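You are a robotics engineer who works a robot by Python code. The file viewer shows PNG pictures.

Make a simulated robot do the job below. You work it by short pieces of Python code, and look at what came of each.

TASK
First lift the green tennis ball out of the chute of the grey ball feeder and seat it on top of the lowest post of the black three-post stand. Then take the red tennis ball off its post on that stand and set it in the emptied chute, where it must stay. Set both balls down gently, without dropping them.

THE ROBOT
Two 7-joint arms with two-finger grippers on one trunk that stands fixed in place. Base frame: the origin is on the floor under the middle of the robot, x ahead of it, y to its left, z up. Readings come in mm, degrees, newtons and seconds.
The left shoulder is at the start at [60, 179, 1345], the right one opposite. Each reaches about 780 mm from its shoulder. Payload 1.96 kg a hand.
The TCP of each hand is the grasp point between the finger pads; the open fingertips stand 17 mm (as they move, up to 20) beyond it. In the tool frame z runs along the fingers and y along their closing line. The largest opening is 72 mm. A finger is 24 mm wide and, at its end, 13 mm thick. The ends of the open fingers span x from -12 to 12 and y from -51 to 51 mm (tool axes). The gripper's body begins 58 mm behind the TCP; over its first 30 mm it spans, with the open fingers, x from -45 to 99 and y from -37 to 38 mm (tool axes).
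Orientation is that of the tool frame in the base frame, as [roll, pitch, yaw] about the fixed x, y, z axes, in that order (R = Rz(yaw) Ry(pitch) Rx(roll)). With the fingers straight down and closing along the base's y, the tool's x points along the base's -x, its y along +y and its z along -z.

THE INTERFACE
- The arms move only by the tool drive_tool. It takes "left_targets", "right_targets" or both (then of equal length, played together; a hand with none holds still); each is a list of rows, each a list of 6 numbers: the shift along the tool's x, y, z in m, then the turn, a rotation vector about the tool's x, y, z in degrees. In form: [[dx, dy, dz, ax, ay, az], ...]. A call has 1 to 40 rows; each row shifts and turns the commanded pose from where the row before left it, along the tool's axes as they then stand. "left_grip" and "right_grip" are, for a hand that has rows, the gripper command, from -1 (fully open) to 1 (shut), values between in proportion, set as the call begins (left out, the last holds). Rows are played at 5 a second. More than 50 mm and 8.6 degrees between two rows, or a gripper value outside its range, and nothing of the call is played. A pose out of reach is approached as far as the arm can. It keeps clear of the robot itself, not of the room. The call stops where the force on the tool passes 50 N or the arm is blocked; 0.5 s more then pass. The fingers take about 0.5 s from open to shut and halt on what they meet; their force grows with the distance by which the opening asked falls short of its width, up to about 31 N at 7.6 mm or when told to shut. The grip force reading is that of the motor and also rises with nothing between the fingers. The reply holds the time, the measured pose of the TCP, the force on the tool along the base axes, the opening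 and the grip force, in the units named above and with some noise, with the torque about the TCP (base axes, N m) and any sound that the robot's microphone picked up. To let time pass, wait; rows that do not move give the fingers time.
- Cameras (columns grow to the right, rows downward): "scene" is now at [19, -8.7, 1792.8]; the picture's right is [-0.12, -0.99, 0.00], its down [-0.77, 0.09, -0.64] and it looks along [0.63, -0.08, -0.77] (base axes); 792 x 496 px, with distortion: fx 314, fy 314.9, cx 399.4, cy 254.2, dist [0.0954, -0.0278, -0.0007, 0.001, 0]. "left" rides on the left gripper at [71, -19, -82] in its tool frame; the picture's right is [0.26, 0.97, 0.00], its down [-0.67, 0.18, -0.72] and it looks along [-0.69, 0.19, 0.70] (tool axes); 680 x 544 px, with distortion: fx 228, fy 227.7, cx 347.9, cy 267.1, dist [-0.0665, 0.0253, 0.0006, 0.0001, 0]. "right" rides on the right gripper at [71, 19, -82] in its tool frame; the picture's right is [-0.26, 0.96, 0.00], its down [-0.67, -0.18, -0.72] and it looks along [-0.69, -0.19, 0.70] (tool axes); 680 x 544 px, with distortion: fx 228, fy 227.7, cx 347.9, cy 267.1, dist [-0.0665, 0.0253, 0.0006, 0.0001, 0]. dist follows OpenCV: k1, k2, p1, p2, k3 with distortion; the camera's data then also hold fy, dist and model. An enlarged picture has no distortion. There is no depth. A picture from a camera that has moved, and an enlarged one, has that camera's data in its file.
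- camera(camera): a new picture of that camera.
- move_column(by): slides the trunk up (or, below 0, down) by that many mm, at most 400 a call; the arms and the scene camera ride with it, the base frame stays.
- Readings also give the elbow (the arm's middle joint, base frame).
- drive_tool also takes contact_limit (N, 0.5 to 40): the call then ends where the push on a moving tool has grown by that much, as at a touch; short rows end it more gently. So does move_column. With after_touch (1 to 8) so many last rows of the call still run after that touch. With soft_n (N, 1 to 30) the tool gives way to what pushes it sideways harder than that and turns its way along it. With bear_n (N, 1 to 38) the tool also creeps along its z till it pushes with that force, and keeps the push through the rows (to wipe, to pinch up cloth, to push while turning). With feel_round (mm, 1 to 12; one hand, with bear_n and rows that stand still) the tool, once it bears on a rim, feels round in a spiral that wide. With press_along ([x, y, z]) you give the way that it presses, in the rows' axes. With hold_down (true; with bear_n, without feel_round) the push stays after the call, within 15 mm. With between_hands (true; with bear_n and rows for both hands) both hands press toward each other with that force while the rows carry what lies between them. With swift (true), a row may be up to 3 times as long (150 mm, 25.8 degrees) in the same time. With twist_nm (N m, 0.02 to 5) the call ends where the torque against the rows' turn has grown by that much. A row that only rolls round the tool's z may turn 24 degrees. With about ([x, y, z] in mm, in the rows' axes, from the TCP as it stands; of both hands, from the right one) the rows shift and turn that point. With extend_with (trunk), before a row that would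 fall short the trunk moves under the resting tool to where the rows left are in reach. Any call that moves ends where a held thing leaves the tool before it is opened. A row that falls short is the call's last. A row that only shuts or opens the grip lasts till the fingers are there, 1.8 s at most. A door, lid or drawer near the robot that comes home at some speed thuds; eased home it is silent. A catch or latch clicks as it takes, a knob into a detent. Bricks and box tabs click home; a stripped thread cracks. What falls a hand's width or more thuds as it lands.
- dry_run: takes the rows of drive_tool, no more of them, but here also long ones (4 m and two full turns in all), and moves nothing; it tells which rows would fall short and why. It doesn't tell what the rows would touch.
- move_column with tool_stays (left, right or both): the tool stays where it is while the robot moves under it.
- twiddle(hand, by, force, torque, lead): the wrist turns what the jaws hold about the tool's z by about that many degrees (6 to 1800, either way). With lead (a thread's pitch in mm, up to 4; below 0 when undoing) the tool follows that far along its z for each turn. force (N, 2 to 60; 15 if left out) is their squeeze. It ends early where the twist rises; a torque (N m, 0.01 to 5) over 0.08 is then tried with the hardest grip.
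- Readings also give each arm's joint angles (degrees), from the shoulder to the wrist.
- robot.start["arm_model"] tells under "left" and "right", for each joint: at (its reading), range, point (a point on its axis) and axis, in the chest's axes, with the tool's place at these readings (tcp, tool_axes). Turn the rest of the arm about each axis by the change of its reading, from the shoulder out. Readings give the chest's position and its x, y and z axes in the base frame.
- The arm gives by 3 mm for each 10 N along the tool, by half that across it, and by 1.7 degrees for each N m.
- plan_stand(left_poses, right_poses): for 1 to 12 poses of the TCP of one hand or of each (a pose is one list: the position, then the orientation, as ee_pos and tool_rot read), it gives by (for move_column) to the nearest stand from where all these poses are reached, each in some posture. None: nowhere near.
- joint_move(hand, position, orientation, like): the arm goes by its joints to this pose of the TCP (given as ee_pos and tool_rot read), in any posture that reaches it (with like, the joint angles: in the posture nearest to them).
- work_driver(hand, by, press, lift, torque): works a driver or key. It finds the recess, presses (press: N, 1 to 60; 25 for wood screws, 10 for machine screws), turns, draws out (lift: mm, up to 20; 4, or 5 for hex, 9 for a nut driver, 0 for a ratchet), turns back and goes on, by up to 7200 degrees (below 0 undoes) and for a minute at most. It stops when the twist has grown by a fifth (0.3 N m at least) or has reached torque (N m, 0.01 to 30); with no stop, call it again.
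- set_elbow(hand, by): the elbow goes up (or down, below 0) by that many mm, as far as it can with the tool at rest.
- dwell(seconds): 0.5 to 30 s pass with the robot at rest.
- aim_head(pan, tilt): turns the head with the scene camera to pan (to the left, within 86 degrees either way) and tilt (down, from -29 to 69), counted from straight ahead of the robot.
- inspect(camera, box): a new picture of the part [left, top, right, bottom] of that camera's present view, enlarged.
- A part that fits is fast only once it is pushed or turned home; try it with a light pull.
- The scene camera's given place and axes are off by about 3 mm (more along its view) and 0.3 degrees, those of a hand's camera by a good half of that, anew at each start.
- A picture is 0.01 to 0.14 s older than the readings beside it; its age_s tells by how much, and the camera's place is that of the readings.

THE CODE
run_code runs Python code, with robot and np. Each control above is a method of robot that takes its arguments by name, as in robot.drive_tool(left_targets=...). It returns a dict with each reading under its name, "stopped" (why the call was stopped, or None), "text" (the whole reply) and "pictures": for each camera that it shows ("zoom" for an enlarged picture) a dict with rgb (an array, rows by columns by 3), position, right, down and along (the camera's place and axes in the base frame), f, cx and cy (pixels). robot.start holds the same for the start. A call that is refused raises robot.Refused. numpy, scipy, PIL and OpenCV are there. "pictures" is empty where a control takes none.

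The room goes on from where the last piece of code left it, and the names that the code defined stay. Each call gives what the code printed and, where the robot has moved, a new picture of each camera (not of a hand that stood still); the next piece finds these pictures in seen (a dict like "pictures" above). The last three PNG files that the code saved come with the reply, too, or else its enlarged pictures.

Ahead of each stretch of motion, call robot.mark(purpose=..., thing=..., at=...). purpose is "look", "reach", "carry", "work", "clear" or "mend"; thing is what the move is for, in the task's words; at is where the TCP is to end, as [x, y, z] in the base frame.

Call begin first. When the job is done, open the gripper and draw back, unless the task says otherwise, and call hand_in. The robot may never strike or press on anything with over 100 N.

Request:
begin()

```text
The code runs in /workdir/runs/start0.
t: 0.0
left_ee_pos: [304.9, 428.1, 1482.5]
left_tool_rot: [-180.0, 0.0, 179.9]
left_wrist_force: [-0.8, 1.0, -0.3]
left_torque: [0.02, -0.01, 0.02]
left_opening: 72.1
left_finger_force: 0.1
left_joint angles: [-24.3, 38.2, -108.5, 85.5, -142.6, -104.9, 102.3]
left_elbow: [219.6, 140.1, 1564.8]
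right_ee_pos: [452.7, -172.4, 1555.5]
right_tool_rot: [-180.0, 0.0, -180.0]
right_wrist_force: [0.0, -0.8, 0.0]
right_torque: [0.0, -0.01, 0.02]
right_opening: 72.2
right_finger_force: 0.0
right_joint angles: [34.5, 25.5, 63.0, 50.3, 154.8, -115.1, -165.3]
right_elbow: [184.2, -226.7, 1581.6]
trunk travel left (down, up): [-890.0, 100.0]
chest position: [2.0, 0.5, 1346.3]
chest axes: [[1.0, -0.0002, -0.0016], [0.0002, 1.0, -0.0003], [0.0016, 0.0003, 1.0]]
head pan, tilt: [-7.0, 50.4]
at 0 s; pictures: scene, right, left
```

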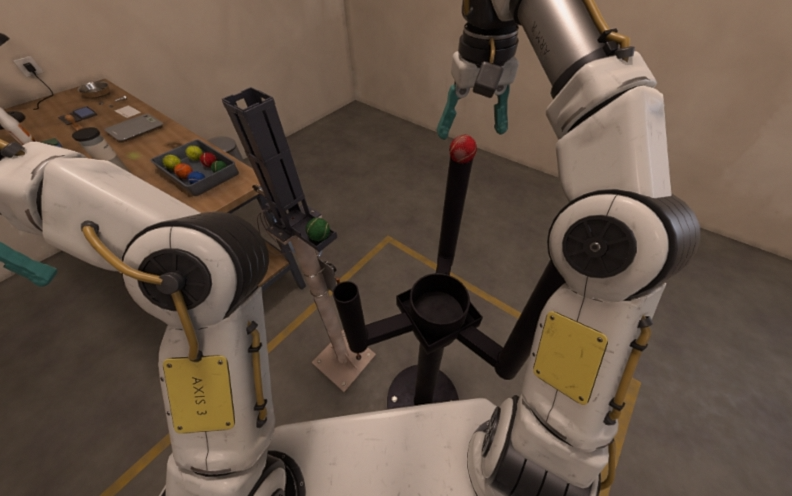

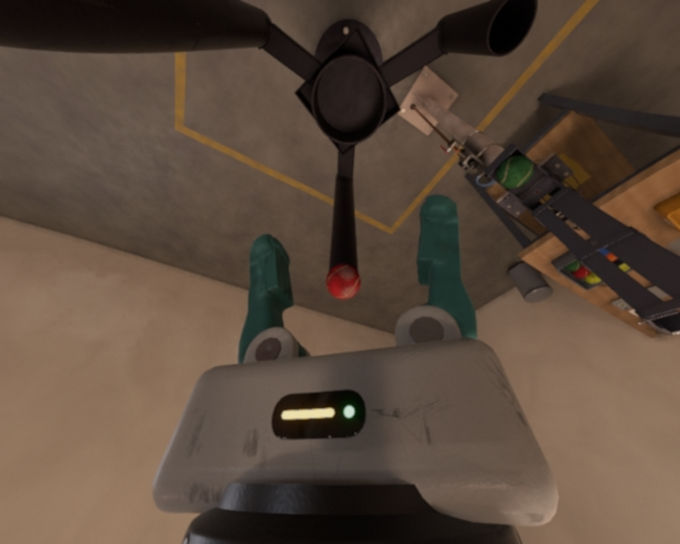

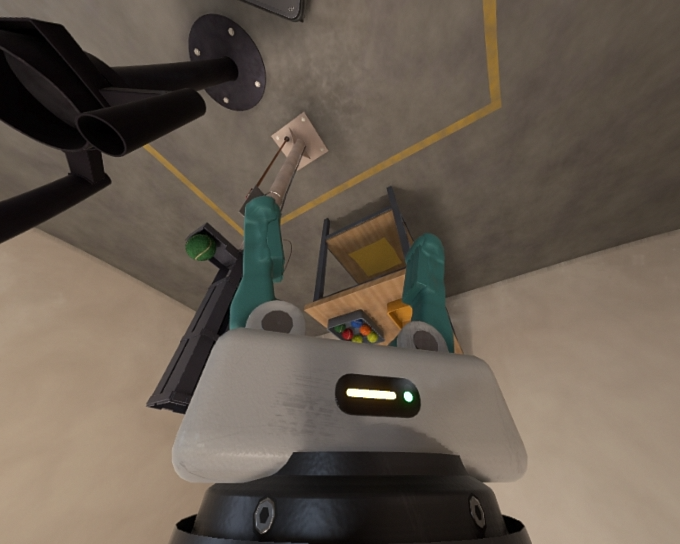

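```python
from PIL import Image
import json
print(robot.start.keys())
for k,v in robot.start['pictures'].items():
    print(k,{a:b for a,b in v.items() if a!='rgb'})
print(robot.start['arm_model'])
z1=robot.inspect(camera='scene',box=[210,80,370,270])
z2=robot.inspect(camera='scene',box=[310,120,590,400])
z3=robot.inspect(camera='right',box=[440,120,680,340])
for z in (z1,z2,z3):
    p=z['pictures']['zoom']; print({a:b for a,b in p.items() if a!='rgb'},p['rgb'].shape)
```

```text
dict_keys(['stopped', 'text', 't', 'left_ee_pos', 'left_tool_rot', 'left_wrist_force', 'left_torque', 'left_opening', 'left_finger_force', 'left_joint angles', 'left_elbow', 'right_ee_pos', 'right_tool_rot', 'right_wrist_force', 'right_torque', 'right_opening', 'right_finger_force', 'right_joint angles', 'right_elbow', 'trunk travel left (down, up)', 'chest position', 'chest axes', 'head pan, tilt', 'pictures', 'arm_model'])
scene {'position': array([  19. ,   -8.7, 1792.8]), 'right': array([-1.214e-01, -9.926e-01,  5.000e-04]), 'down': array([-0.7655,  0.0933, -0.6366]), 'along': array([ 0.6319, -0.0777, -0.7712]), 'f': 314.0, 'cx': 399.4, 'cy': 254.2, 'fy': 314.9, 'dist': array([ 0.0954, -0.0278, -0.0007,  0.001 ,  0.    ]), 'model': 'radial', 'age_s': 0.087}
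right {'position': array([ 380.8, -154.3, 1636.9]), 'right': array([ 0.2615,  0.9652, -0.0013]), 'down': array([ 0.6738, -0.1817,  0.7162]), 'along': array([ 0.6911, -0.1882, -0.6979]), 'f': 228.0, 'cx': 347.9, 'cy': 267.1, 'fy': 227.7, 'dist': array([-0.0665,  0.0253,  0.0006,  0.0001,  0.    ]), 'model': 'radial', 'age_s': 0.107}
left {'position': array([ 233.4,  408.9, 1564.3]), 'right': array([-2.615e-01,  9.652e-01,  2.000e-04]), 'down': array([0.6745, 0.1826, 0.7153]), 'along': array([ 0.6904,  0.1872, -0.6989]), 'f': 228.0, 'cx': 347.9, 'cy': 267.1, 'fy': 227.7, 'dist': array([-0.0665,  0.0253,  0.0006,  0.0001,  0.    ]), 'model': 'radial', 'age_s': 0.105}
{'left': {'at': [-24.31, 38.25, -108.52, 85.52, -142.56, -104.89, 102.33], 'range': [[-129.0, 129.0], [-18.0, 155.0], [-147.0, 147.0], [2.0, 147.0], [-164.0, 164.0], [-115.0, 55.0], [-172.0, 172.0]], 'point': [[58.0, 178.2, -99.5], [57.8, 178.2, 0.5], [103.4, 157.5, 64.2], [215.4, 142.7, 219.6], [255.0, 225.9, 272.0], [298.9, 426.8, 326.9], [299.0, 426.8, 256.9]], 'axis': [[-0.0016, -0.0003, 1.0], [0.4117, 0.9113, 0.0009], [-0.5629, 0.2551, -0.7862], [-0.8104, 0.017, 0.5857], [-0.2062, -0.9439, -0.258], [0.9768, -0.214, 0.0021], [-0.0023, -0.0006, 1.0]], 'slides': [False, False, False, False, False, False, False], 'tcp': [299.3, 426.9, 138.9], 'tool_axes': [[-1.0, 0.0005, -0.0023], [0.0005, 1.0, 0.0006], [0.0023, 0.0006, -1.0]]}, 'right': {'at': [34.54, 25.55, 62.99, 50.27, 154.84, -115.11, -165.29], 'range': [[-129.0, 129.0], [-18.0, 155.0], [-147.0, 147.0], [2.0, 147.0], [-164.0, 164.0], [-115.0, 55.0], [-172.0, 172.0]], 'point': [[58.0, -178.9, -99.6], [57.8, -178.9, 0.4], [86.5, -198.8, 73.5], [182.4, -227.7, 237.4], [260.8, -222.3, 308.5], [447.0, -173.5, 399.6], [447.2, -173.5, 329.6]], 'axis': [[0.0016,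 0.0003, -1.0], [0.567, 0.8237, 0.0012], [0.3537, -0.2448, 0.9027], [-0.4052, 0.8298, 0.3838], [0.8744, 0.2292, 0.4276], [0.2533, -0.9674, 0.0006], [0.0036, 0.0003, -1.0]], 'slides': [False, False, False, False, False, False, False], 'tcp': [447.6, -173.5, 211.6], 'tool_axes': [[-1.0, 0.0006, -0.0036], [0.0006, 1.0, 0.0003], [0.0036, 0.0003, -1.0]]}}
{'position': array([  19. ,   -8.7, 1792.8]), 'right': array([-1.214e-01, -9.926e-01,  5.000e-04]), 'down': array([-0.7655,  0.0933, -0.6366]), 'along': array([ 0.6319, -0.0777, -0.7712]), 'f': 846.3, 'cx': 682.8, 'cy': 455.6, 'age_s': 0.087} (498, 792, 3)
{'position': array([  19. ,   -8.7, 1792.8]), 'right': array([-1.214e-01, -9.926e-01,  5.000e-04]), 'down': array([-0.7655,  0.0933, -0.6366]), 'along': array([ 0.6319, -0.0777, -0.7712]), 'f': 571.2, 'cx': 308.6, 'cy': 238.8, 'age_s': 0.087} (498, 792, 3)
{'position': array([ 380.8, -154.3, 1636.9]), 'right': array([ 0.2615,  0.9652, -0.0013]), 'down': array([ 0.6738, -0.1817,  0.7162]), 'along': array([ 0.6911, -0.1882, -0.6979]), 'f': 540.1, 'cx': -172.5, 'cy': 365.2, 'age_s': 0.107} (545, 680, 3)
at 0 s; pictures: 002_zoom.png, 003_zoom.png, 004_zoom.png
```

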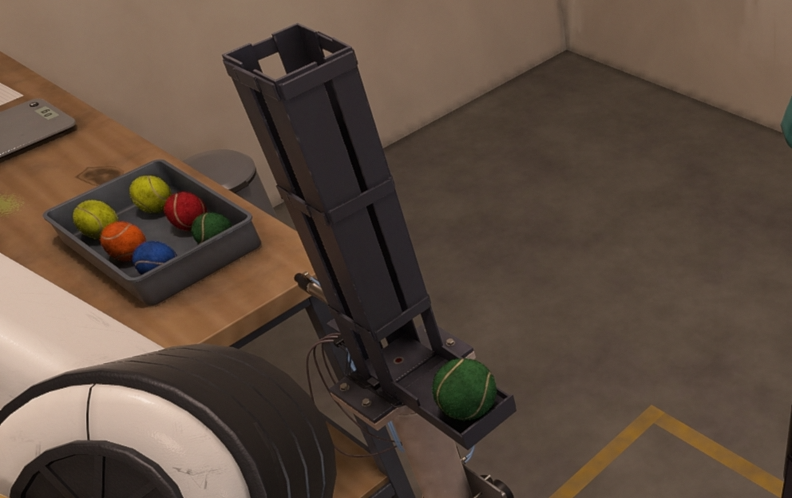

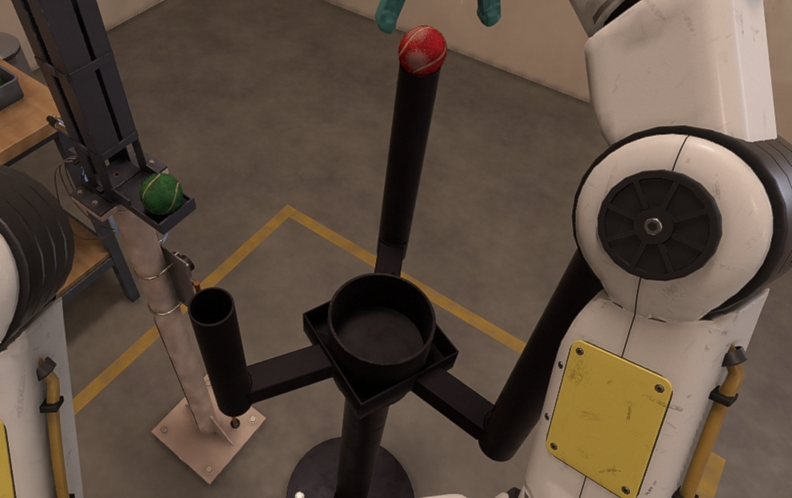

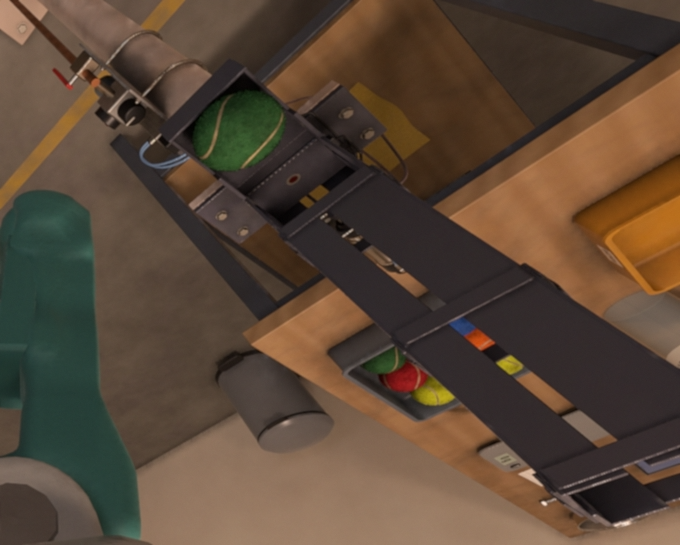

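```python
import cv2
from scipy.spatial.transform import Rotation as Rot
def zoom(cam,box,name=None,gain=1.0):
    z=robot.inspect(camera=cam,box=box)['pictures']['zoom']
    if name:
        im=z['rgb'].astype(float)/255
        im=np.clip(im**(1/gain),0,1)
        Image.fromarray((im*255).astype(np.uint8)).save(name)
    return z
def ray(p,u,v):
    if 'dist' in p and p.get('dist') is not None:
        K=np.array([[p['f'],0,p['cx']],[0,p.get('fy',p['f']),p['cy']],[0,0,1]])
        x,y=cv2.undistortPointsIter(np.array([[[u,v]]],float),K,np.array(p['dist']),None,None,(3,100,1e-9))[0,0]
    else:
        x=(u-p['cx'])/p['f'];y=(v-p['cy'])/p['f']
    d=p['along']+x*p['right']+y*p['down']
    return np.array(p['position'],float),d/np.linalg.norm(d)
def proj(p,X):
    X=np.atleast_2d(np.array(X,float))-p['position']
    c=np.stack([X@p['right'],X@p['down'],X@p['along']],1)
    K=np.array([[p['f'],0,p['cx']],[0,p.get('fy',p['f']),p['cy']],[0,0,1]])
    d=np.array(p['dist'],float) if p.get('dist') is not None else np.zeros(5)
    return cv2.projectPoints(c,np.zeros(3),np.zeros(3),K,d)[0][:,0]
def tri(*rays):
    A=np.zeros((3,3));b=np.zeros(3)
    for o,d in rays:
        M=np.eye(3)-np.outer(d,d);A+=M;b+=M@o
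    X=np.linalg.solve(A,b)
    return X,[round(float(np.linalg.norm(np.cross(X-o,d))),1) for o,d in rays]
def atz(r,z):
    o,d=r;return o+d*(z-o[2])/d[2]
np.set_printoptions(precision=1,suppress=True)
gS=zoom('scene',[258,190,348,256],'gS.png',1.6)
gR=zoom('right',[475,135,575,225],'gR.png',1.6)
gL=zoom('left',[170,210,265,290],'gL.png',1.6)
```

```text
at 0 s; pictures: gS.png, gR.png, gL.png
```

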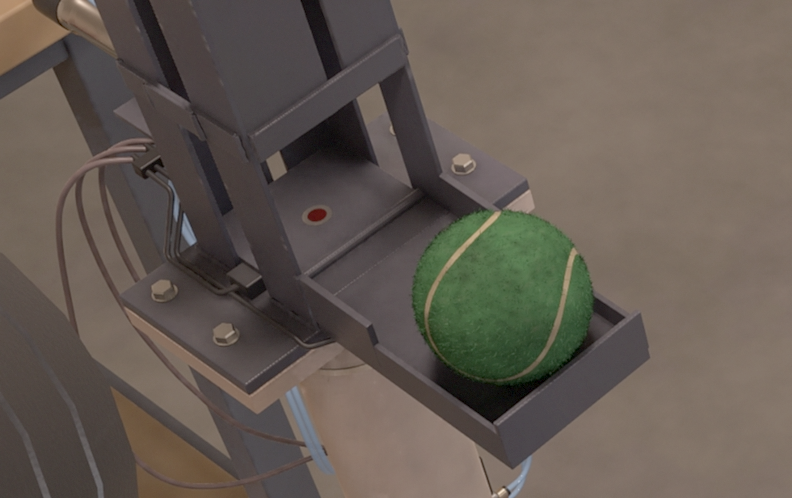

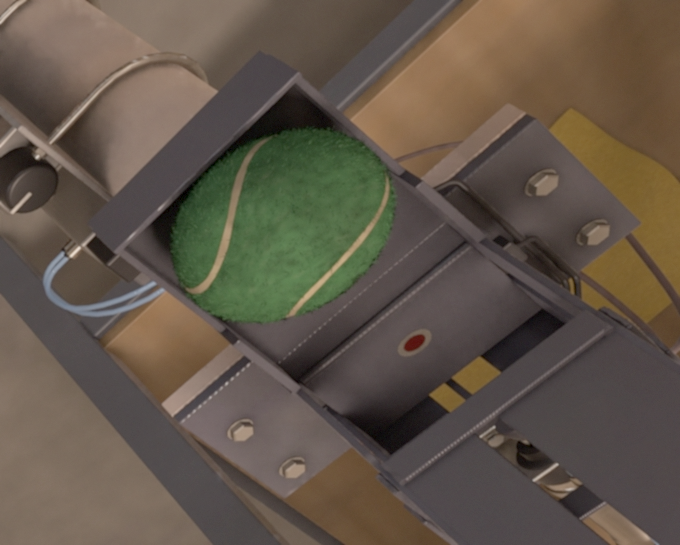

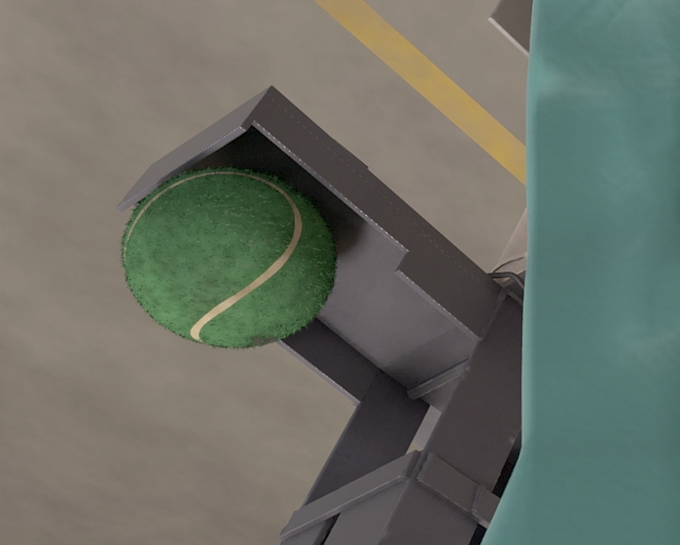

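```python
from scipy import ndimage as ndi
from scipy.optimize import least_squares
def ballfit(p,col,seed,name=None):
    im=p['rgb'].astype(float)
    im=cv2.GaussianBlur(im,(0,0),1.0)
    r,g,b=im[...,0],im[...,1],im[...,2]
    if col=='g': m=(g>r*1.12)&(g>b*1.15)&(g>8)
    else: m=(r>g*1.9)&(r>b*1.9)&(r>25)
    m=ndi.binary_closing(m,iterations=8)
    m=ndi.binary_opening(m,iterations=2)
    l,n=ndi.label(m); m=l==l[seed[1],seed[0]]
    m=ndi.binary_fill_holes(m)
    c=max(cv2.findContours(m.astype(np.uint8),cv2.RETR_EXTERNAL,cv2.CHAIN_APPROX_NONE)[0],key=len)[:,0]
    D=np.array([ray(p,u,v)[1] for u,v in c])
    d0=D.mean(0);d0/=np.linalg.norm(d0)
    def f(x):
        d=x[:3]/np.linalg.norm(x[:3]);return np.r_[(np.arccos(np.clip(D@d,-1,1))-x[3])*p['f'],np.linalg.norm(x[:3])-1]
    s=least_squares(f,np.r_[d0,np.arccos(D@d0).mean()],loss='cauchy',f_scale=1.5)
    d=s.x[:3]/np.linalg.norm(s.x[:3])
    if name:
        o=p['rgb'].copy()
        e1=np.cross(d,[0,0,1.]);e1/=np.linalg.norm(e1);e2=np.cross(d,e1)
        P=[p['position']+500*(d*np.cos(s.x[3])+np.sin(s.x[3])*(e1*np.cos(t)+e2*np.sin(t))) for t in np.linspace(0,6.28,90)]
        for u,v in proj(p,P): cv2.circle(o,(int(round(u)),int(round(v))),1,(255,255,0),-1)
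        Image.fromarray(o).save(name)
    return (np.array(p['position'],float),d),s.x[3]
fits=[ballfit(gS,'g',(500,300)),ballfit(gR,'g',(290,220)),ballfit(gL,'g',(210,240))]
G,e=tri(*[f[0] for f in fits]);print(G,e,[2*np.sin(f[1])*np.linalg.norm(G-f[0][0]) for f in fits])
# chute points
pts={'end_near_top':[(gS,497,424),(gR,298,76),(gL,250,124)],
'end_far_top':[(gS,638,313),(gR,113,250),(gL,119,207)],
'end_near_bot':[(gS,513,467),(gR,261,52),(gL,273,87)],
'dot':[(gS,317,215),(gR,414,343)],
'step_near':[(gS,372,322),(gL,398,270)],
'wall_near_start':[(gS,302,277),(gL,478,340)],
'band_near':[(gS,250,140),(gR,610,325),(gL,416,476)],
'band_far':[(gS,402,32),(gR,402,483)]}
for k,v in pts.items():
    print(k,*tri(*[ray(*a) for a in v]))
rS=zoom('scene',[420,120,510,185],'rS.png',1.6)
rR=zoom('right',[300,240,390,320],'rR.png',1.6)
```

```text
[ 675.7  149.6 1140.8] [3.8, 2.0, 3.1] [np.float64(66.20539620318759), np.float64(67.22689847681086), np.float64(66.22860665281834)]
end_near_top [ 629.3  154.5 1119.9] [4.0, 2.6, 2.4]
end_far_top [ 680.5  101.5 1120.8] [3.4, 1.9, 3.2]
end_near_bot [ 628.1  153.  1097. ] [4.2, 2.6, 3.3]
dot [ 752.   228.9 1120.4] [2.8, 2.8]
step_near [ 686.8  200.4 1122. ] [1.9, 1.9]
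wall_near_start [ 713.4  229.  1125. ] [3.1, 3.1]
band_near [ 706.5  231.3 1202.4] [5.3, 2.6, 3.9]
band_far [ 744.9  172.9 1214.6] [2.4, 2.4]
at 0 s; pictures: rS.png, rR.png
```

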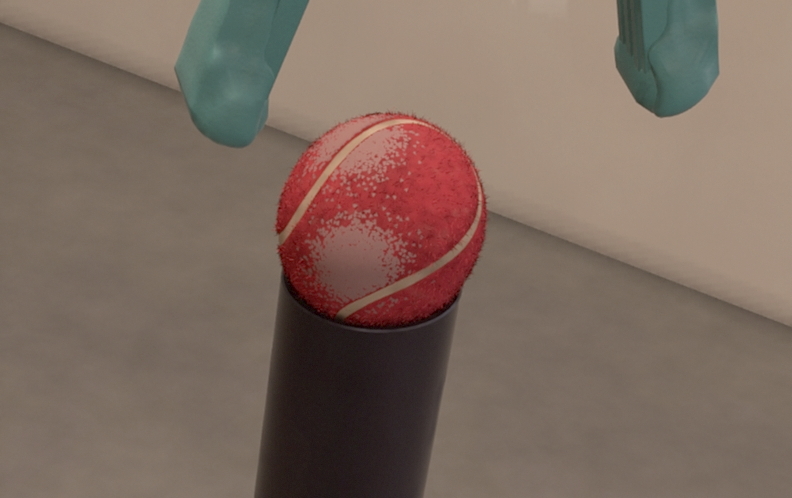

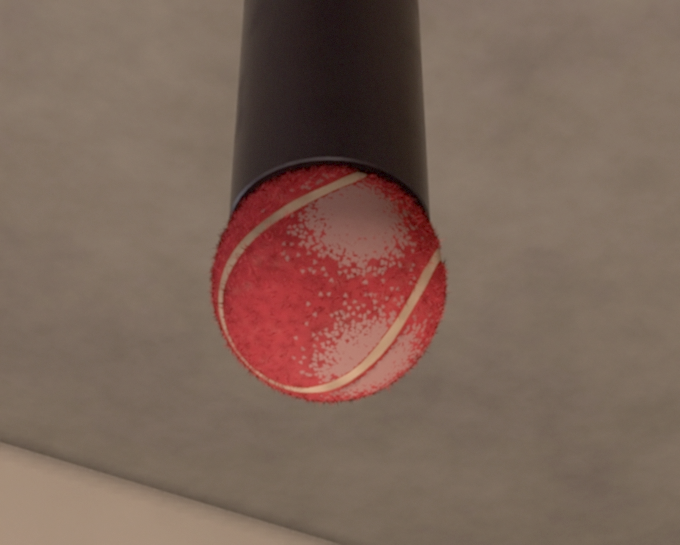

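```python
pS=zoom('scene',[305,265,395,335],'pS.png',2.0)
pR=zoom('right',[460,0,560,80],'pR.png',2.0)
pL=zoom('left',[60,90,160,175],'pL.png',2.0)
```

```text
at 0 s; pictures: pS.png, pR.png, pL.png
```

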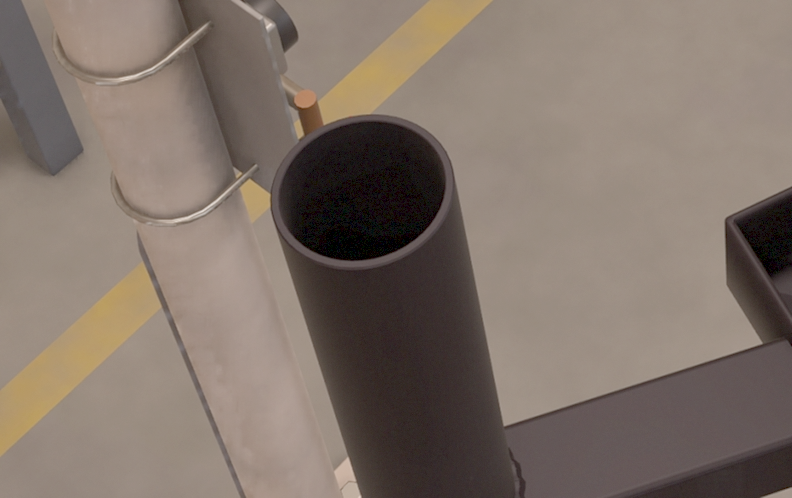

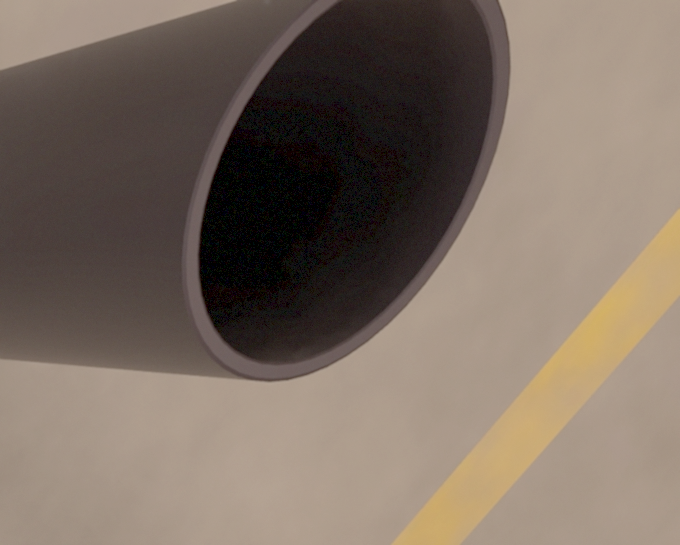

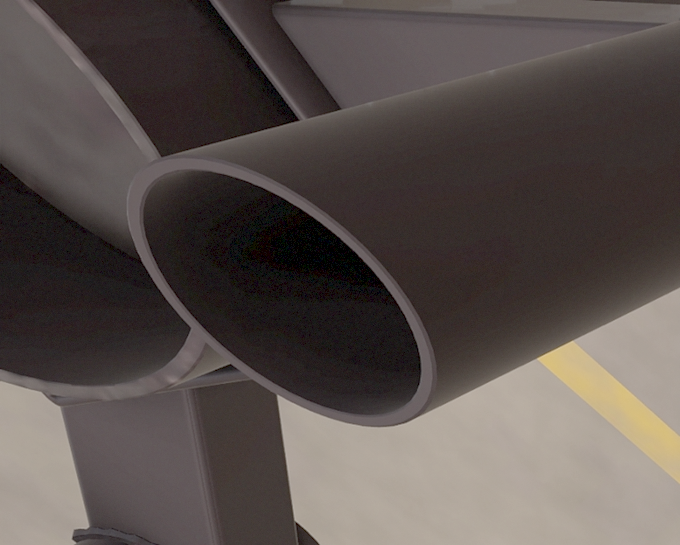

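```python
rim={'S':(pS,[(271,203),(280,168),(310,134),(345,118),(380,114),(420,125),(447,152),(455,182),(447,215),(420,246),(385,264),(348,270),(310,260),(282,236)]),
'R':(pR,[(182,265),(190,200),(222,120),(265,50),(308,3),(510,50),(500,140),(465,225),(410,300),(340,358),(272,381),(215,360),(190,315)]),
'L':(pL,[(127,208),(140,172),(185,155),(250,170),(320,210),(390,275),(428,335),(437,380),(420,415),(380,426),(320,412),(250,375),(180,315),(140,255)])}
def rimfit(keys):
    def f(x):
        r=[]
        for k in keys:
            p,P=rim[k]
            for u,v in P:
                X=atz(ray(p,u,v),x[2]); r.append(np.linalg.norm(X[:2]-x[:2])-x[3])
        return r
    s=least_squares(f,[380,70,1150,30]);return s.x,np.std(s.fun)
for ks in ('SRL','SR','SL','RL'): print(ks,rimfit(ks))
def conefit(p,P):
    D=np.array([ray(p,u,v)[1] for u,v in P])
    n=np.linalg.lstsq(D,np.ones(len(D)),rcond=None)[0]
    d=n/np.linalg.norm(n);return (np.array(p['position'],float),d),np.arccos(1/np.linalg.norm(n))
f1=conefit(rS,[(276,225),(286,180),(320,135),(360,116),(395,113),(440,125),(473,158),(487,205),(480,250),(461,285),(284,270)])
f2=conefit(rR,[(211,285),(220,240),(225,340),(270,387),(330,403),(390,387),(432,342),(447,285),(438,240)])
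Rb,e=tri(f1[0],f2[0]);print(Rb,e,[2*np.sin(f[1])*np.linalg.norm(Rb-f[0][0]) for f in (f1,f2)])
for f in (f1,f2): print(f[0][0]+f[0][1]*33.2/np.sin(f[1]))
for f in fits: print(f[0][0]+f[0][1]*33.2/np.sin(f[1]))
tS=zoom('scene',[470,220,620,390],'tS.png',2.0)
tR=zoom('right',[0,0,330,130],'tR.png',2.0)
tL=zoom('left',[0,10,220,270],'tL.png',2.0)
```

```text
SRL (array([ 426.7,   67.1, 1181.6,   29.4]), np.float64(2.0579322517401697))
SR (array([ 423.3,   66. , 1184.8,   29.3]), np.float64(0.8264311375266513))
SL (array([ 429.3,   65.4, 1178.5,   29.6]), np.float64(1.7847044726177954))
RL (array([ 427.3,   68.1, 1182.6,   29.3]), np.float64(1.9229247177555016))
[ 714.1 -255.3 1338.8] [0.9, 0.9] [np.float64(67.93378405133573), np.float64(69.62508773727924)]
[ 698.  -250.5 1348.9]
[ 699.  -249.9 1352.8]
[ 676.5  146.9 1136.9]
[ 671.   147.5 1147.2]
[ 679.2  150.3 1141.2]
at 0 s; pictures: tS.png, tR.png, tL.png
```

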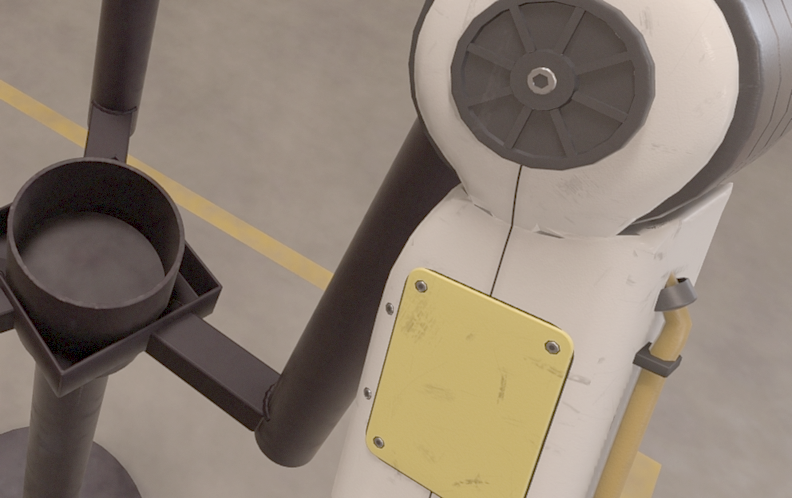

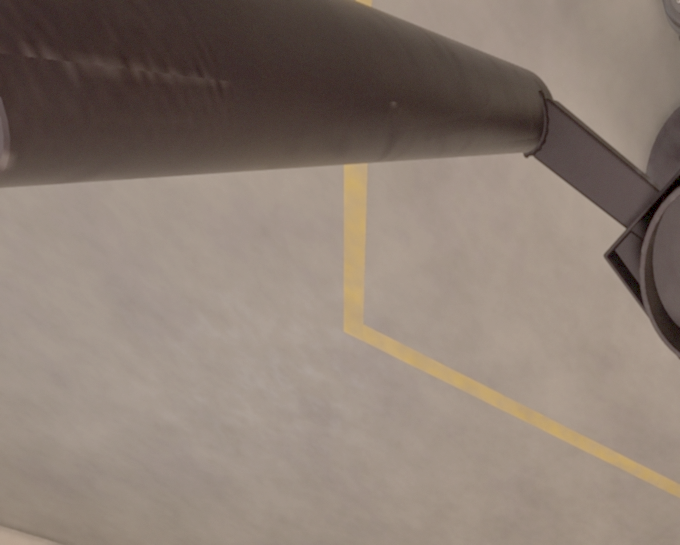

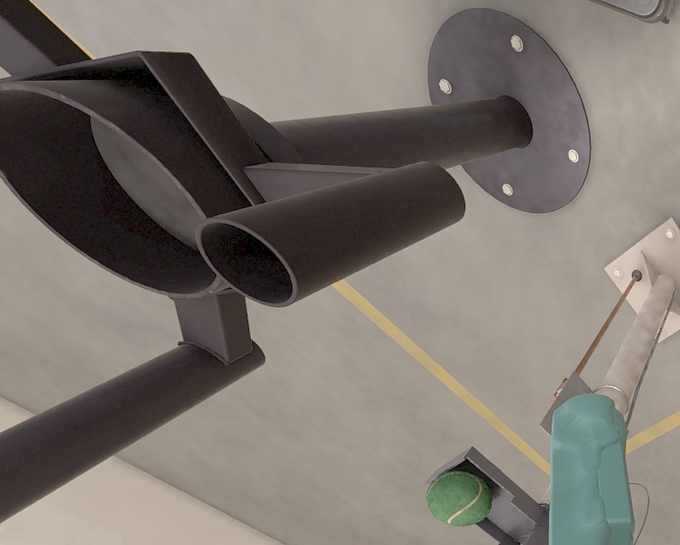

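```python
S0=robot.start['pictures']['scene'];R0=robot.start['pictures']['right'];L0=robot.start['pictures']['left']
print('tall post joint',tri(ray(tS,272,395),ray(tR,543,122)))
print('red post joint',tri(ray(tS,112,108),ray(tL,203,348),ray(R0,345,178)))
print('cup centre',tri(ray(tS,96,235),ray(R0,350,100)))
# cylinder fits, vertical axis
def cylfit(obs,x0):
    def f(x):
        r=[]
        for p,u,v in obs:
            o,d=ray(p,u,v);n=np.cross(d,[0,0,1.]);n/=np.linalg.norm(n)
            r.append(abs(n@(np.r_[x[:2],0]-o))-29.4)
        return r
    s=least_squares(f,x0);return s.x,s.fun
T,fn=cylfit([(tR,100,181),(tR,450,157),(tR,380,8),(tR,500,55),(tS,418,118),(tS,285,365),(tS,350,400)],[330,-320]);print('tall',T,fn)
o,d=ray(tR,8,130)
for z in (1400,1430,1460,1490): print(atz((o,d),z))
print('red post',cylfit([(rS,281,280),(rS,255,490),(rS,461,295),(rS,423,490),(rR,244,5),(rR,231,205),(rR,418,5),(rR,429,205),(tL,5,433),(tL,170,348),(tL,5,520),(tL,240,378)],[700,-250]))
print('low post',cylfit([(pS,275,230),(pS,357,490),(pS,456,190),(pS,505,420),(pR,5,69),(pR,200,15),(pR,5,359),(pR,200,376),(pL,200,148),(pL,600,42),(pL,450,402),(pL,670,294)],[426,67]))
Z1=z1['pictures']['zoom'];Z3=z3['pictures']['zoom']
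wS=zoom('scene',[205,75,305,145],'wS.png',1.8)
wL=zoom('left',[130,330,230,425],'wL.png',1.8)
wR=zoom('right',[590,250,680,345],'wR.png',1.8)
```

```text
tall post joint (array([ 320.5, -315.3,  966.9]), [1.2, 1.2])
red post joint (array([ 676.6, -245.3,  953.9]), [2.4, 2.3, 2.6])
cup centre (array([ 469.8, -176.6, 1028.2]), [2.2, 2.2])
tall [ 307.2 -334.6] [ 2.2  0.1  0.4  1.4  4.1 -3.7  1.2]
[ 313.  -390.1 1400. ]
[ 321.6 -360.2 1430. ]
[ 330.2 -330.3 1460. ]
[ 338.8 -300.5 1490. ]
red post (array([ 706.3, -253.5]), array([-0.1, -1.4,  0.6,  1.4,  0.5, -0.7,  0.8,  1.8, -2.8,  2.4,  1.3,
       -1.1]))
low post (array([427.3,  67.6]), array([-0.9, -2. ,  1.3,  3.9,  3.3,  2.8, -2.8, -2.7, -2.7, -2.9,  2.9,
        3.2]))
at 0 s; pictures: wS.png, wL.png, wR.png
```

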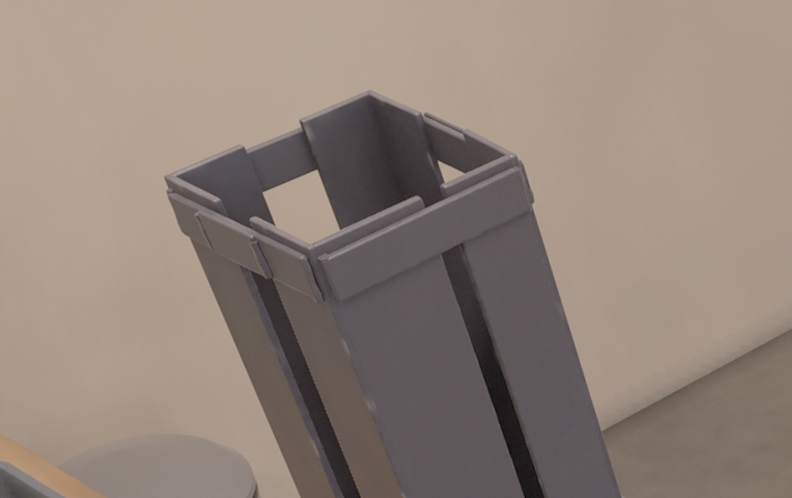

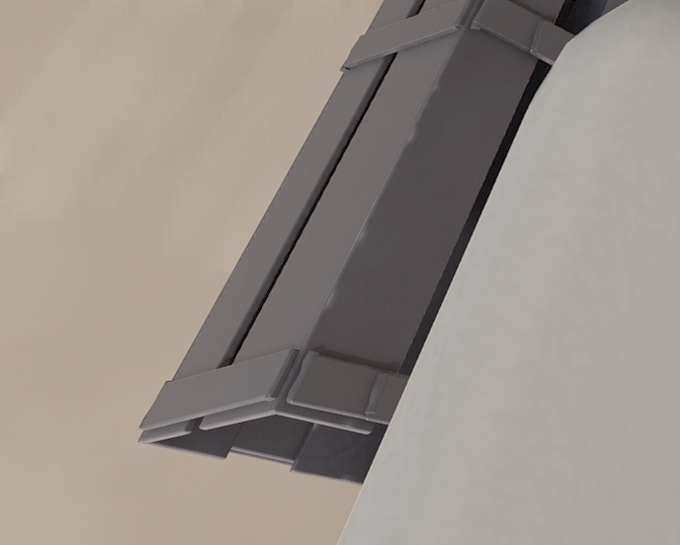

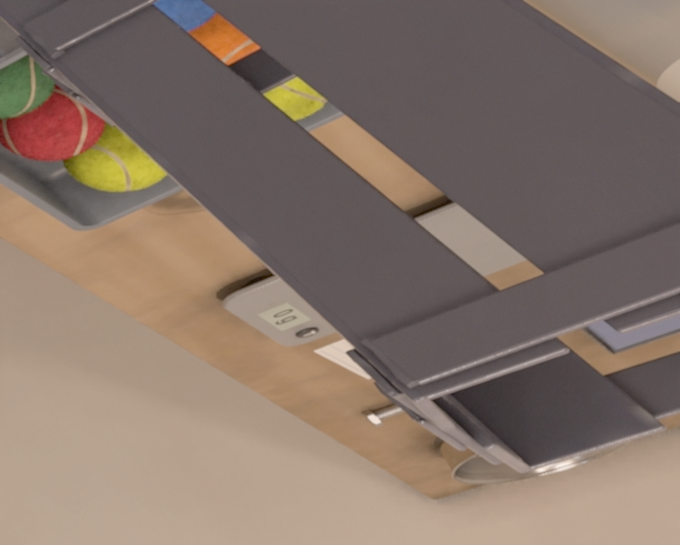

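```python
print('top near',tri(ray(wS,314,247),ray(wL,274,412)))
print('top far',tri(ray(wS,516,156),ray(wL,138,441),ray(wR,415,400)))
AM=robot.start['arm_model']
CH=np.array(robot.start['chest position']);CA=np.array(robot.start['chest axes']).T
def fk(h,q,ch=None):
    ch=CH if ch is None else np.array(ch)
    m=AM[h];R=np.eye(3);t=np.zeros(3);P=[];A=[]
    for i in range(7):
        p=np.array(m['point'][i]);a=np.array(m['axis'][i]);a=a/np.linalg.norm(a)
        P.append(R@p+t);A.append(R@a)
        Ri=Rot.from_rotvec(a*np.radians(q[i]-m['at'][i])).as_matrix()
        t=t+R@(p-Ri@p);R=R@Ri
    tcp=R@np.array(m['tcp'])+t;Rt=R@np.array(m['tool_axes']).T
    return CA@tcp+ch,CA@Rt,np.array([CA@p+ch for p in P]),np.array([CA@a for a in A])
for h in ('left','right'):
    r=fk(h,robot.start[h+'_joint angles']);print(h,r[0],robot.start[h+'_ee_pos']);print(r[2])
    r=fk(h,[0,90,0,2,0,0,0]);print(r[0],r[2],np.linalg.norm(r[2][5]-r[2][1]))
    print([ (e,round(np.linalg.norm(np.subtract(*fk(h,[0,90,0,e,0,0,0])[2][[5,1]])))) for e in (2,10,20,30,40,50,60)])
def Rtool(yaw,tilt,roll=0):
    # fingers lean by tilt from straight down toward heading yaw
    return (Rot.from_euler('z',yaw,degrees=True)*Rot.from_euler('y',-tilt,degrees=True)).as_matrix()@np.diag([-1.,1,-1])@Rot.from_euler('z',roll,degrees=True).as_matrix()
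def rpy(R): return Rot.from_matrix(R).as_euler('xyz',degrees=True)
def Rof(e): return Rot.from_euler('xyz',e,degrees=True).as_matrix()
def pose(p,R): return [float(x) for x in np.r_[p,rpy(R)]]
for yaw,t in ((45,40),(45,50),(45,60),(30,45),(30,55)):
    print(yaw,t,robot.plan_stand(right_poses=[pose(G,Rtool(yaw,t))])['text'])
```

```text
top near (array([ 708.9,  231.4, 1468. ]), [3.1, 3.1])
top far (array([ 756.6,  180.6, 1470.3]), [4.3, 1.8, 2.8])
left [ 301.5  427.4 1484.7] [304.9, 428.1, 1482.5]
[[  59.9  178.7 1246.7]
 [  59.8  178.7 1346.7]
 [ 105.5  158.  1410.3]
 [ 217.6  143.3 1565.6]
 [ 257.3  226.5 1618. ]
 [ 301.4  427.4 1672.7]
 [ 301.3  427.4 1602.7]]
[ 831.8  178.5 1329.3] [[  59.9  178.7 1246.7]
 [  59.8  178.7 1346.7]
 [ 140.9  178.6 1346.7]
 [ 329.8  178.6 1312.1]
 [ 431.2  178.6 1343.1]
 [ 643.9  178.5 1335.7]
 [ 713.9  178.5 1333.4]] 584.196665920799
[(2, 584), (10, 587), (20, 586), (30, 581), (40, 572), (50, 558), (60, 540)]
right [ 449.8 -172.7 1557.4] [452.7, -172.4, 1555.5]
[[  59.8 -178.4 1246.7]
 [  59.8 -178.4 1346.7]
 [  88.5 -198.2 1419.8]
 [ 184.6 -227.  1583.6]
 [ 263.1 -221.4 1654.6]
 [ 449.4 -172.4 1745.4]
 [ 449.5 -172.5 1675.4]]
[ 831.8 -178.6 1329.2] [[  59.8 -178.4 1246.7]
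 [  59.8 -178.4 1346.7]
 [ 140.8 -178.5 1346.6]
 [ 329.7 -178.5 1312.1]
 [ 431.1 -178.5 1343.1]
 [ 643.9 -178.5 1335.7]
 [ 713.9 -178.6 1333.3]] 584.2408579087437
[(2, 584), (10, 587), (20, 586), (30, 581), (40, 572), (50, 558), (60, 540)]
45 40 by: None
45 50 by: None
45 60 by: -100.0
30 45 by: None
30 55 by: -100.0
at 0 s; pictures: scene
```

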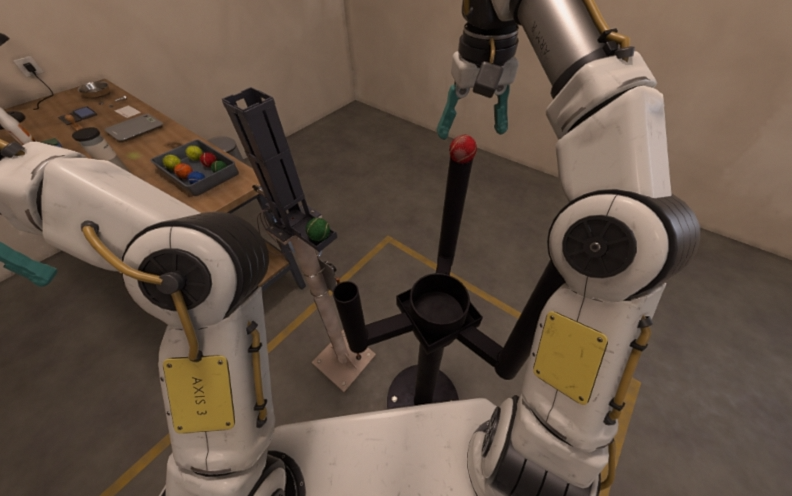

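```python
def ik(h,p,R,q0,ch=None,w=0.01,elb=None):
    lo,hi=np.array(AM[h]['range']).T
    q0=np.clip(np.array(q0,float),lo+.5,hi-.5)
    def f(q):
        t,Rt,P,_=fk(h,q,ch)
        r=np.r_[t-p,300*Rot.from_matrix(Rt.T@R).as_rotvec(),w*(q-q0)]
        if elb is not None: r=np.r_[r,0.02*(P[3]-elb)]
        return r
    s=least_squares(f,q0,bounds=(lo,hi),max_nfev=80)
    return s.x,np.linalg.norm(s.fun[:6])
def rows_between(p0,R0,poses):
    rows=[]
    for p,R in poses:
        rows.append([float(x) for x in np.r_[R0.T@(np.array(p)-p0)/1000,np.degrees(Rot.from_matrix(R0.T@R).as_rotvec())]])
        p0,R0=np.array(p,float),R
    return rows
st=robot.start
pr0,Rr0=np.array(st['right_ee_pos']),Rof(st['right_tool_rot'])
pl0,Rl0=np.array(st['left_ee_pos']),Rof(st['left_tool_rot'])
Rb=np.array([705.,-253,1346])
for yaw,t in ((45,45),(45,55),(45,65),(35,45),(35,55),(35,65)):
    rows=rows_between(pr0,Rr0,[(Rb,Rtool(0,45)),(Rb+[0,0,60],Rtool(0,50)),(G+[-10,-10,100],Rtool(yaw,t)),(G,Rtool(yaw,t))])
    print(yaw,t,robot.dry_run(right_targets=rows)['text'])
    q,e=ik('right',G,Rtool(yaw,t),st['right_joint angles']);print(q,e,fk('right',q)[2][[3,5]])
for yaw,t in ((45,25),(45,35),(45,45)):
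    rows=rows_between(pl0,Rl0,[(G+[-30,-30,80],Rtool(yaw,t)),(G,Rtool(yaw,t)),(G+[-10,-10,100],Rtool(yaw,t)),([427,67,1260],Rtool(yaw,t)),([427,67,1202],Rtool(yaw,t))])
    print('L',yaw,t,robot.dry_run(left_targets=rows)['text'])
    q,e=ik('left',G,Rtool(yaw,t),st['left_joint angles']);print(q,e,fk('left',q)[2][[3,5]])
```

```text
45 45 right hand would fall short: row 3, 4 (row 3: joint 7 at its end (1 is at the shoulder); short by 24.0 mm and 3.0 degrees; another posture of the arm reaches the last pose; with extend_with the robot looks for a place from which the rows are in reach)
[   0.2   92.4   77.4   48.    90.   -33.4 -172. ] 17.378910529782317 [[ 329.3 -145.9 1327.9]
 [ 563.4   57.5 1272.4]]
45 55 right hand would fall short: row 4 (row 4: joint 7 at its end (1 is at the shoulder); short by 19.0 mm and 0.0 degrees; another posture of the arm reaches the last pose; with extend_with the robot looks for a place from which the rows are in reach)
[   2.9   93.6   74.6   50.6   90.1  -20.9 -172. ] 4.772370130592738 [[ 330.  -159.  1320.7]
 [ 561.9   41.7 1248.5]]
45 65 every row is in reach
[   5.4   95.2   71.9   53.6   75.9   -7.9 -158.2] 0.025211049160964193 [[ 329.5 -170.9 1311.4]
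 [ 555.2   29.1 1220.3]]
35 45 every row is in reach
[ -11.3   81.5   44.1   40.8  123.7  -24.8 -168.1] 0.0035096889140399114 [[ 320.6 -102.1 1362.1]
 [ 566.8   73.4 1273.8]]
35 55 every row is in reach
[  -4.1   82.5   51.4   52.4   81.   -14.9 -133.3] 0.016404250315046 [[ 327.6 -132.3 1360.5]
 [ 549.6   61.3 1248.7]]
35 65 every row is in reach
[   6.3  103.7   86.6   57.9   33.7  -22.7 -128.2] 0.012656317787510533 [[ 323.7 -172.8 1280.7]
 [ 536.1   51.9 1220.3]]
L 45 25 left hand would fall short: row 1, 2, 3, 4, 5 (row 1: joint 7 at its end (1 is at the shoulder); short by 138.0 mm and 13.0 degrees; another posture of the arm reaches the last pose; with extend_with the robot looks for a place from which the rows are in reach)
[-44.4  79.2 -69.7  83.3 -90.  -43.2 172. ] 102.47307761329438 [[ 273.7   14.8 1385.7]
 [ 539.1  157.7 1294.5]]
L 45 35 left hand would fall short: row 1, 2, 3, 4, 5 (row 1: joint 7 at its end (1 is at the shoulder); short by 135.0 mm and 14.0 degrees; another posture of the arm reaches the last pose; with extend_with the robot looks for a place from which the rows are in reach)
[-47.3  78.1 -66.3  86.1 -90.  -29.8 172. ] 94.55271454276539 [[ 264.2    3.8 1388.7]
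 [ 527.2  137.4 1278.4]]
L 45 45 left hand would fall short: row 1, 2, 3, 4, 5 (row 1: joint 7 at its end (1 is at the shoulder); short by 131.0 mm and 16.0 degrees; another posture of the arm reaches the last pose; with extend_with the robot looks for a place from which the rows are in reach)
[-49.2  77.3 -62.1  87.8 -90.  -15.6 172. ] 87.38278358633929 [[ 257.4   -3.5 1390.2]
 [ 516.3  117.8 1258.1]]
at 0 s; pictures: scene
```

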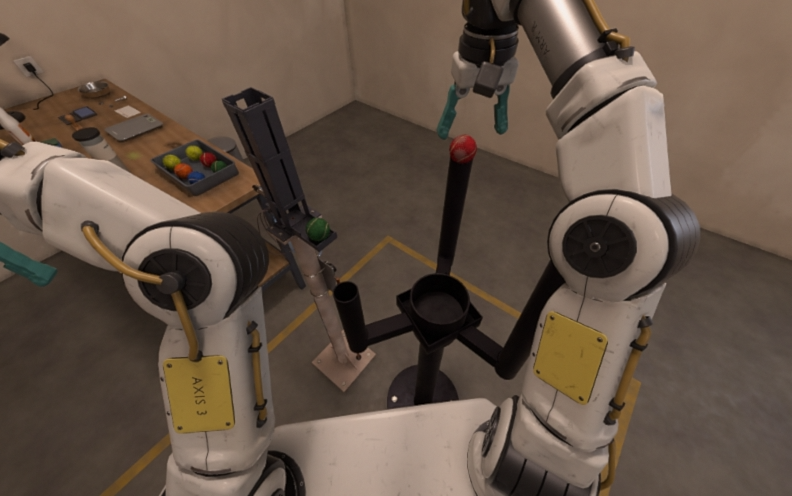

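```python
from scipy.interpolate import CubicSpline, PchipInterpolator
from scipy.spatial.transform import Slerp
def bez(P,n=200):
    P=np.array(P,float);t=np.linspace(0,1,n)[:,None,None];Q=np.repeat(P[None],n,0)
    while Q.shape[1]>1: Q=(1-t)*Q[:,:-1]+t*Q[:,1:]
    return Q[:,0]
def path(P,R0,R1,v=42,w=7.5,rspan=(0,1),ramp=3,Rfun=None):
    """poses at 5 Hz along a Bezier curve, eased at both ends"""
    C=bez(P,300);s=np.r_[0,np.cumsum(np.linalg.norm(np.diff(C,axis=0),axis=1))];u=s/max(s[-1],1e-9)
    a=np.clip((u-rspan[0])/(rspan[1]-rspan[0]),0,1)
    Rs=Slerp([0,1],Rot.from_matrix([R0,R1]))(a) if Rfun is None else Rot.from_matrix([Rfun(x) for x in a])
    da=np.degrees((Rs[:-1].inv()*Rs[1:]).magnitude())
    c=np.r_[0,np.cumsum(np.maximum(np.diff(s)/v,da/w)+1e-9)]
    n=1
    while True:
        k=np.arange(1,n+1);sp=np.minimum(1,np.minimum(k,n+1-k)/(ramp+1))
        if sp.sum()>=c[-1]: break
        n+=1
    cc=np.minimum(np.cumsum(sp)/sp.sum()*c[-1],c[-1])
    sl=Slerp(c,Rs)
    return [(np.array([np.interp(x,c,C[:,i]) for i in range(3)]),sl(x).as_matrix()) for x in cc]
def follow(h,q,poses,ch=None,show=1):
    out=[]
    for i,(p,R) in enumerate(poses):
        q,e=ik(h,p,R,q,ch,w=0.05);P=fk(h,q,ch)[2];out.append(q)
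        if show and (i%show==0 or i==len(poses)-1): print(i,p,q,round(e,1),'elb',P[3],'wr',P[5])
    return out
LP=np.array([427.,67,1182])
RG=Rtool(45,45,180)
pre=G+[0,0,3]-75*RG[:,2]
P1=path([pl0,[430,300,1420],pre-110*RG[:,2]+[0,30,20],pre],Rl0,RG,rspan=(0,.92))
print(len(P1))
qs=follow('left',st['left_joint angles'],P1,show=3)
P2=[(G,RG),(G+[-15,-15,80],RG),(LP+[0,0,70],RG),(LP+[0,0,20],RG)]
follow('left',qs[-1],P2)
print(robot.dry_run(left_targets=rows_between(pl0,Rl0,P1+P2))['text'])
for yaw,t in ((45,45),(45,50),(45,55),(40,50),(35,50)):
  for sg in (1,-1):
    rows=rows_between(pr0,Rr0,[((pr0+Rb)/2+[0,0,30],Rtool(0,25,90*sg)),(Rb,Rtool(0,50,180)),(Rb+[0,0,60],Rtool(0,50,180)),(G+[-10,-10,100],Rtool(yaw,t,180)),(G,Rtool(yaw,t,180))])
    print(yaw,t,sg,robot.dry_run(right_targets=rows)['text'])
```

```text
23
0 [ 309.4  423.5 1480.3] [ -25.6   39.  -108.3   86.  -142.4 -103.9  101.8] 0.0 elb [ 219.5  138.5 1563.4] wr [ 310.3  421.2 1668.2]
3 [ 348.4  381.7 1458.9] [ -39.2   44.  -111.1   91.9 -142.7  -97.1   94.9] 0.0 elb [ 218.6   90.5 1549.4] wr [ 354.4  358.  1645.3]
6 [ 398.2  325.5 1427.8] [ -52.6   50.5 -109.6   96.5 -142.4  -88.    87. ] 0.0 elb [ 207.7   38.8 1527.4] wr [ 401.9  273.2 1608.3]
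9 [ 446.8  269.9 1393.5] [ -61.3   56.  -104.3   97.7 -141.8  -78.7   79.6] 0.0 elb [ 194.3    2.5 1504.7] wr [ 438.1  192.7 1564.7]
12 [ 494.7  216.1 1355.6] [ -65.9   60.9  -96.8   95.9 -141.2  -69.2   71.8] 0.0 elb [ 186.6  -20.9 1481.5] wr [ 465.6  121.3 1515.3]
15 [ 542.6  166.3 1312.7] [ -66.8   65.7  -88.5   91.4 -140.6  -59.1   62.8] 0.0 elb [ 188.6  -34.3 1457. ] wr [ 487.9   63.7 1460.5]
18 [ 591.   125.3 1262. ] [ -64.2   70.7  -79.9   85.  -140.3  -48.    51.9] 0.0 elb [ 202.4  -37.7 1430.1] wr [ 509.3   26.  1399.2]
21 [ 633.1  110.5 1205.5] [ -57.1   77.8  -73.7   74.7 -139.2  -42.2   48.4] 0.0 elb [ 232.2  -26.6 1394.4] wr [ 539.1   16.4 1338.5]
22 [ 638.2  112.1 1196.8] [ -55.7   79.   -73.2   72.9 -138.9  -42.    49.1] 0.0 elb [ 237.5  -23.3 1388.2] wr [ 544.3   18.  1329.8]
0 [ 675.7  149.6 1140.8] [ -43.5   87.3  -70.7   59.4 -137.4  -39.9   51.4] 0.0 elb [ 278.2   16.1 1347.9] wr [ 581.7   55.5 1273.7]
1 [ 660.7  134.6 1220.8] [ -49.6   77.7  -73.9   66.7 -139.3  -44.5   46.7] 0.0 elb [ 257.5   -2.2 1394.9] wr [ 566.8   40.5 1353.7]
2 [ 427.   67. 1252.] [-105.2   70.   -88.7  122.2 -138.2  -42.1   46.8] 0.1 elb [  26.5  -75.5 1438.1] wr [ 333.1  -27.  1385. ]
3 [ 427.   67. 1202.] [-102.9   73.1  -80.6  122.7 -133.5  -36.7   48.9] 0.0 elb [  34.8  -82.3 1419.9] wr [ 333.  -27. 1335.]
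every row is in reach
45 45 1 every row is in reach
45 45 -1 right hand would fall short: row 1, 2, 3, 4 (row 1: joint 6, 7 at its end (1 is at the shoulder); short by 128.0 mm and 78.0 degrees; another posture of the arm reaches the last pose; with extend_with the robot looks for a place from which the rows are in reach)
45 50 1 every row is in reach
45 50 -1 right hand would fall short: row 1, 2, 3, 4 (row 1: joint 6, 7 at its end (1 is at the shoulder); short by 128.0 mm and 78.0 degrees; another posture of the arm reaches the last pose; with extend_with the robot looks for a place from which the rows are in reach)
45 55 1 every row is in reach
45 55 -1 right hand would fall short: row 1, 2, 3, 4 (row 1: joint 6, 7 at its end (1 is at the shoulder); short by 128.0 mm and 78.0 degrees; another posture of the arm reaches the last pose; with extend_with the robot looks for a place from which the rows are in reach)
40 50 1 every row is in reach
40 50 -1 right hand would fall short: row 1, 2, 3, 4 (row 1: joint 6, 7 at its end (1 is at the shoulder); short by 128.0 mm and 78.0 degrees; another posture of the arm reaches the last pose; with extend_with the robot looks for a place from which the rows are in reach)
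35 50 1 every row is in reach
35 50 -1 right hand would fall short: row 1, 2, 3, 4 (row 1: joint 6, 7 at its end (1 is at the shoulder); short by 128.0 mm and 78.0 degrees; another posture of the arm reaches the last pose; with extend_with the robot looks for a place from which the rows are in reach)
at 0 s; pictures: scene
```

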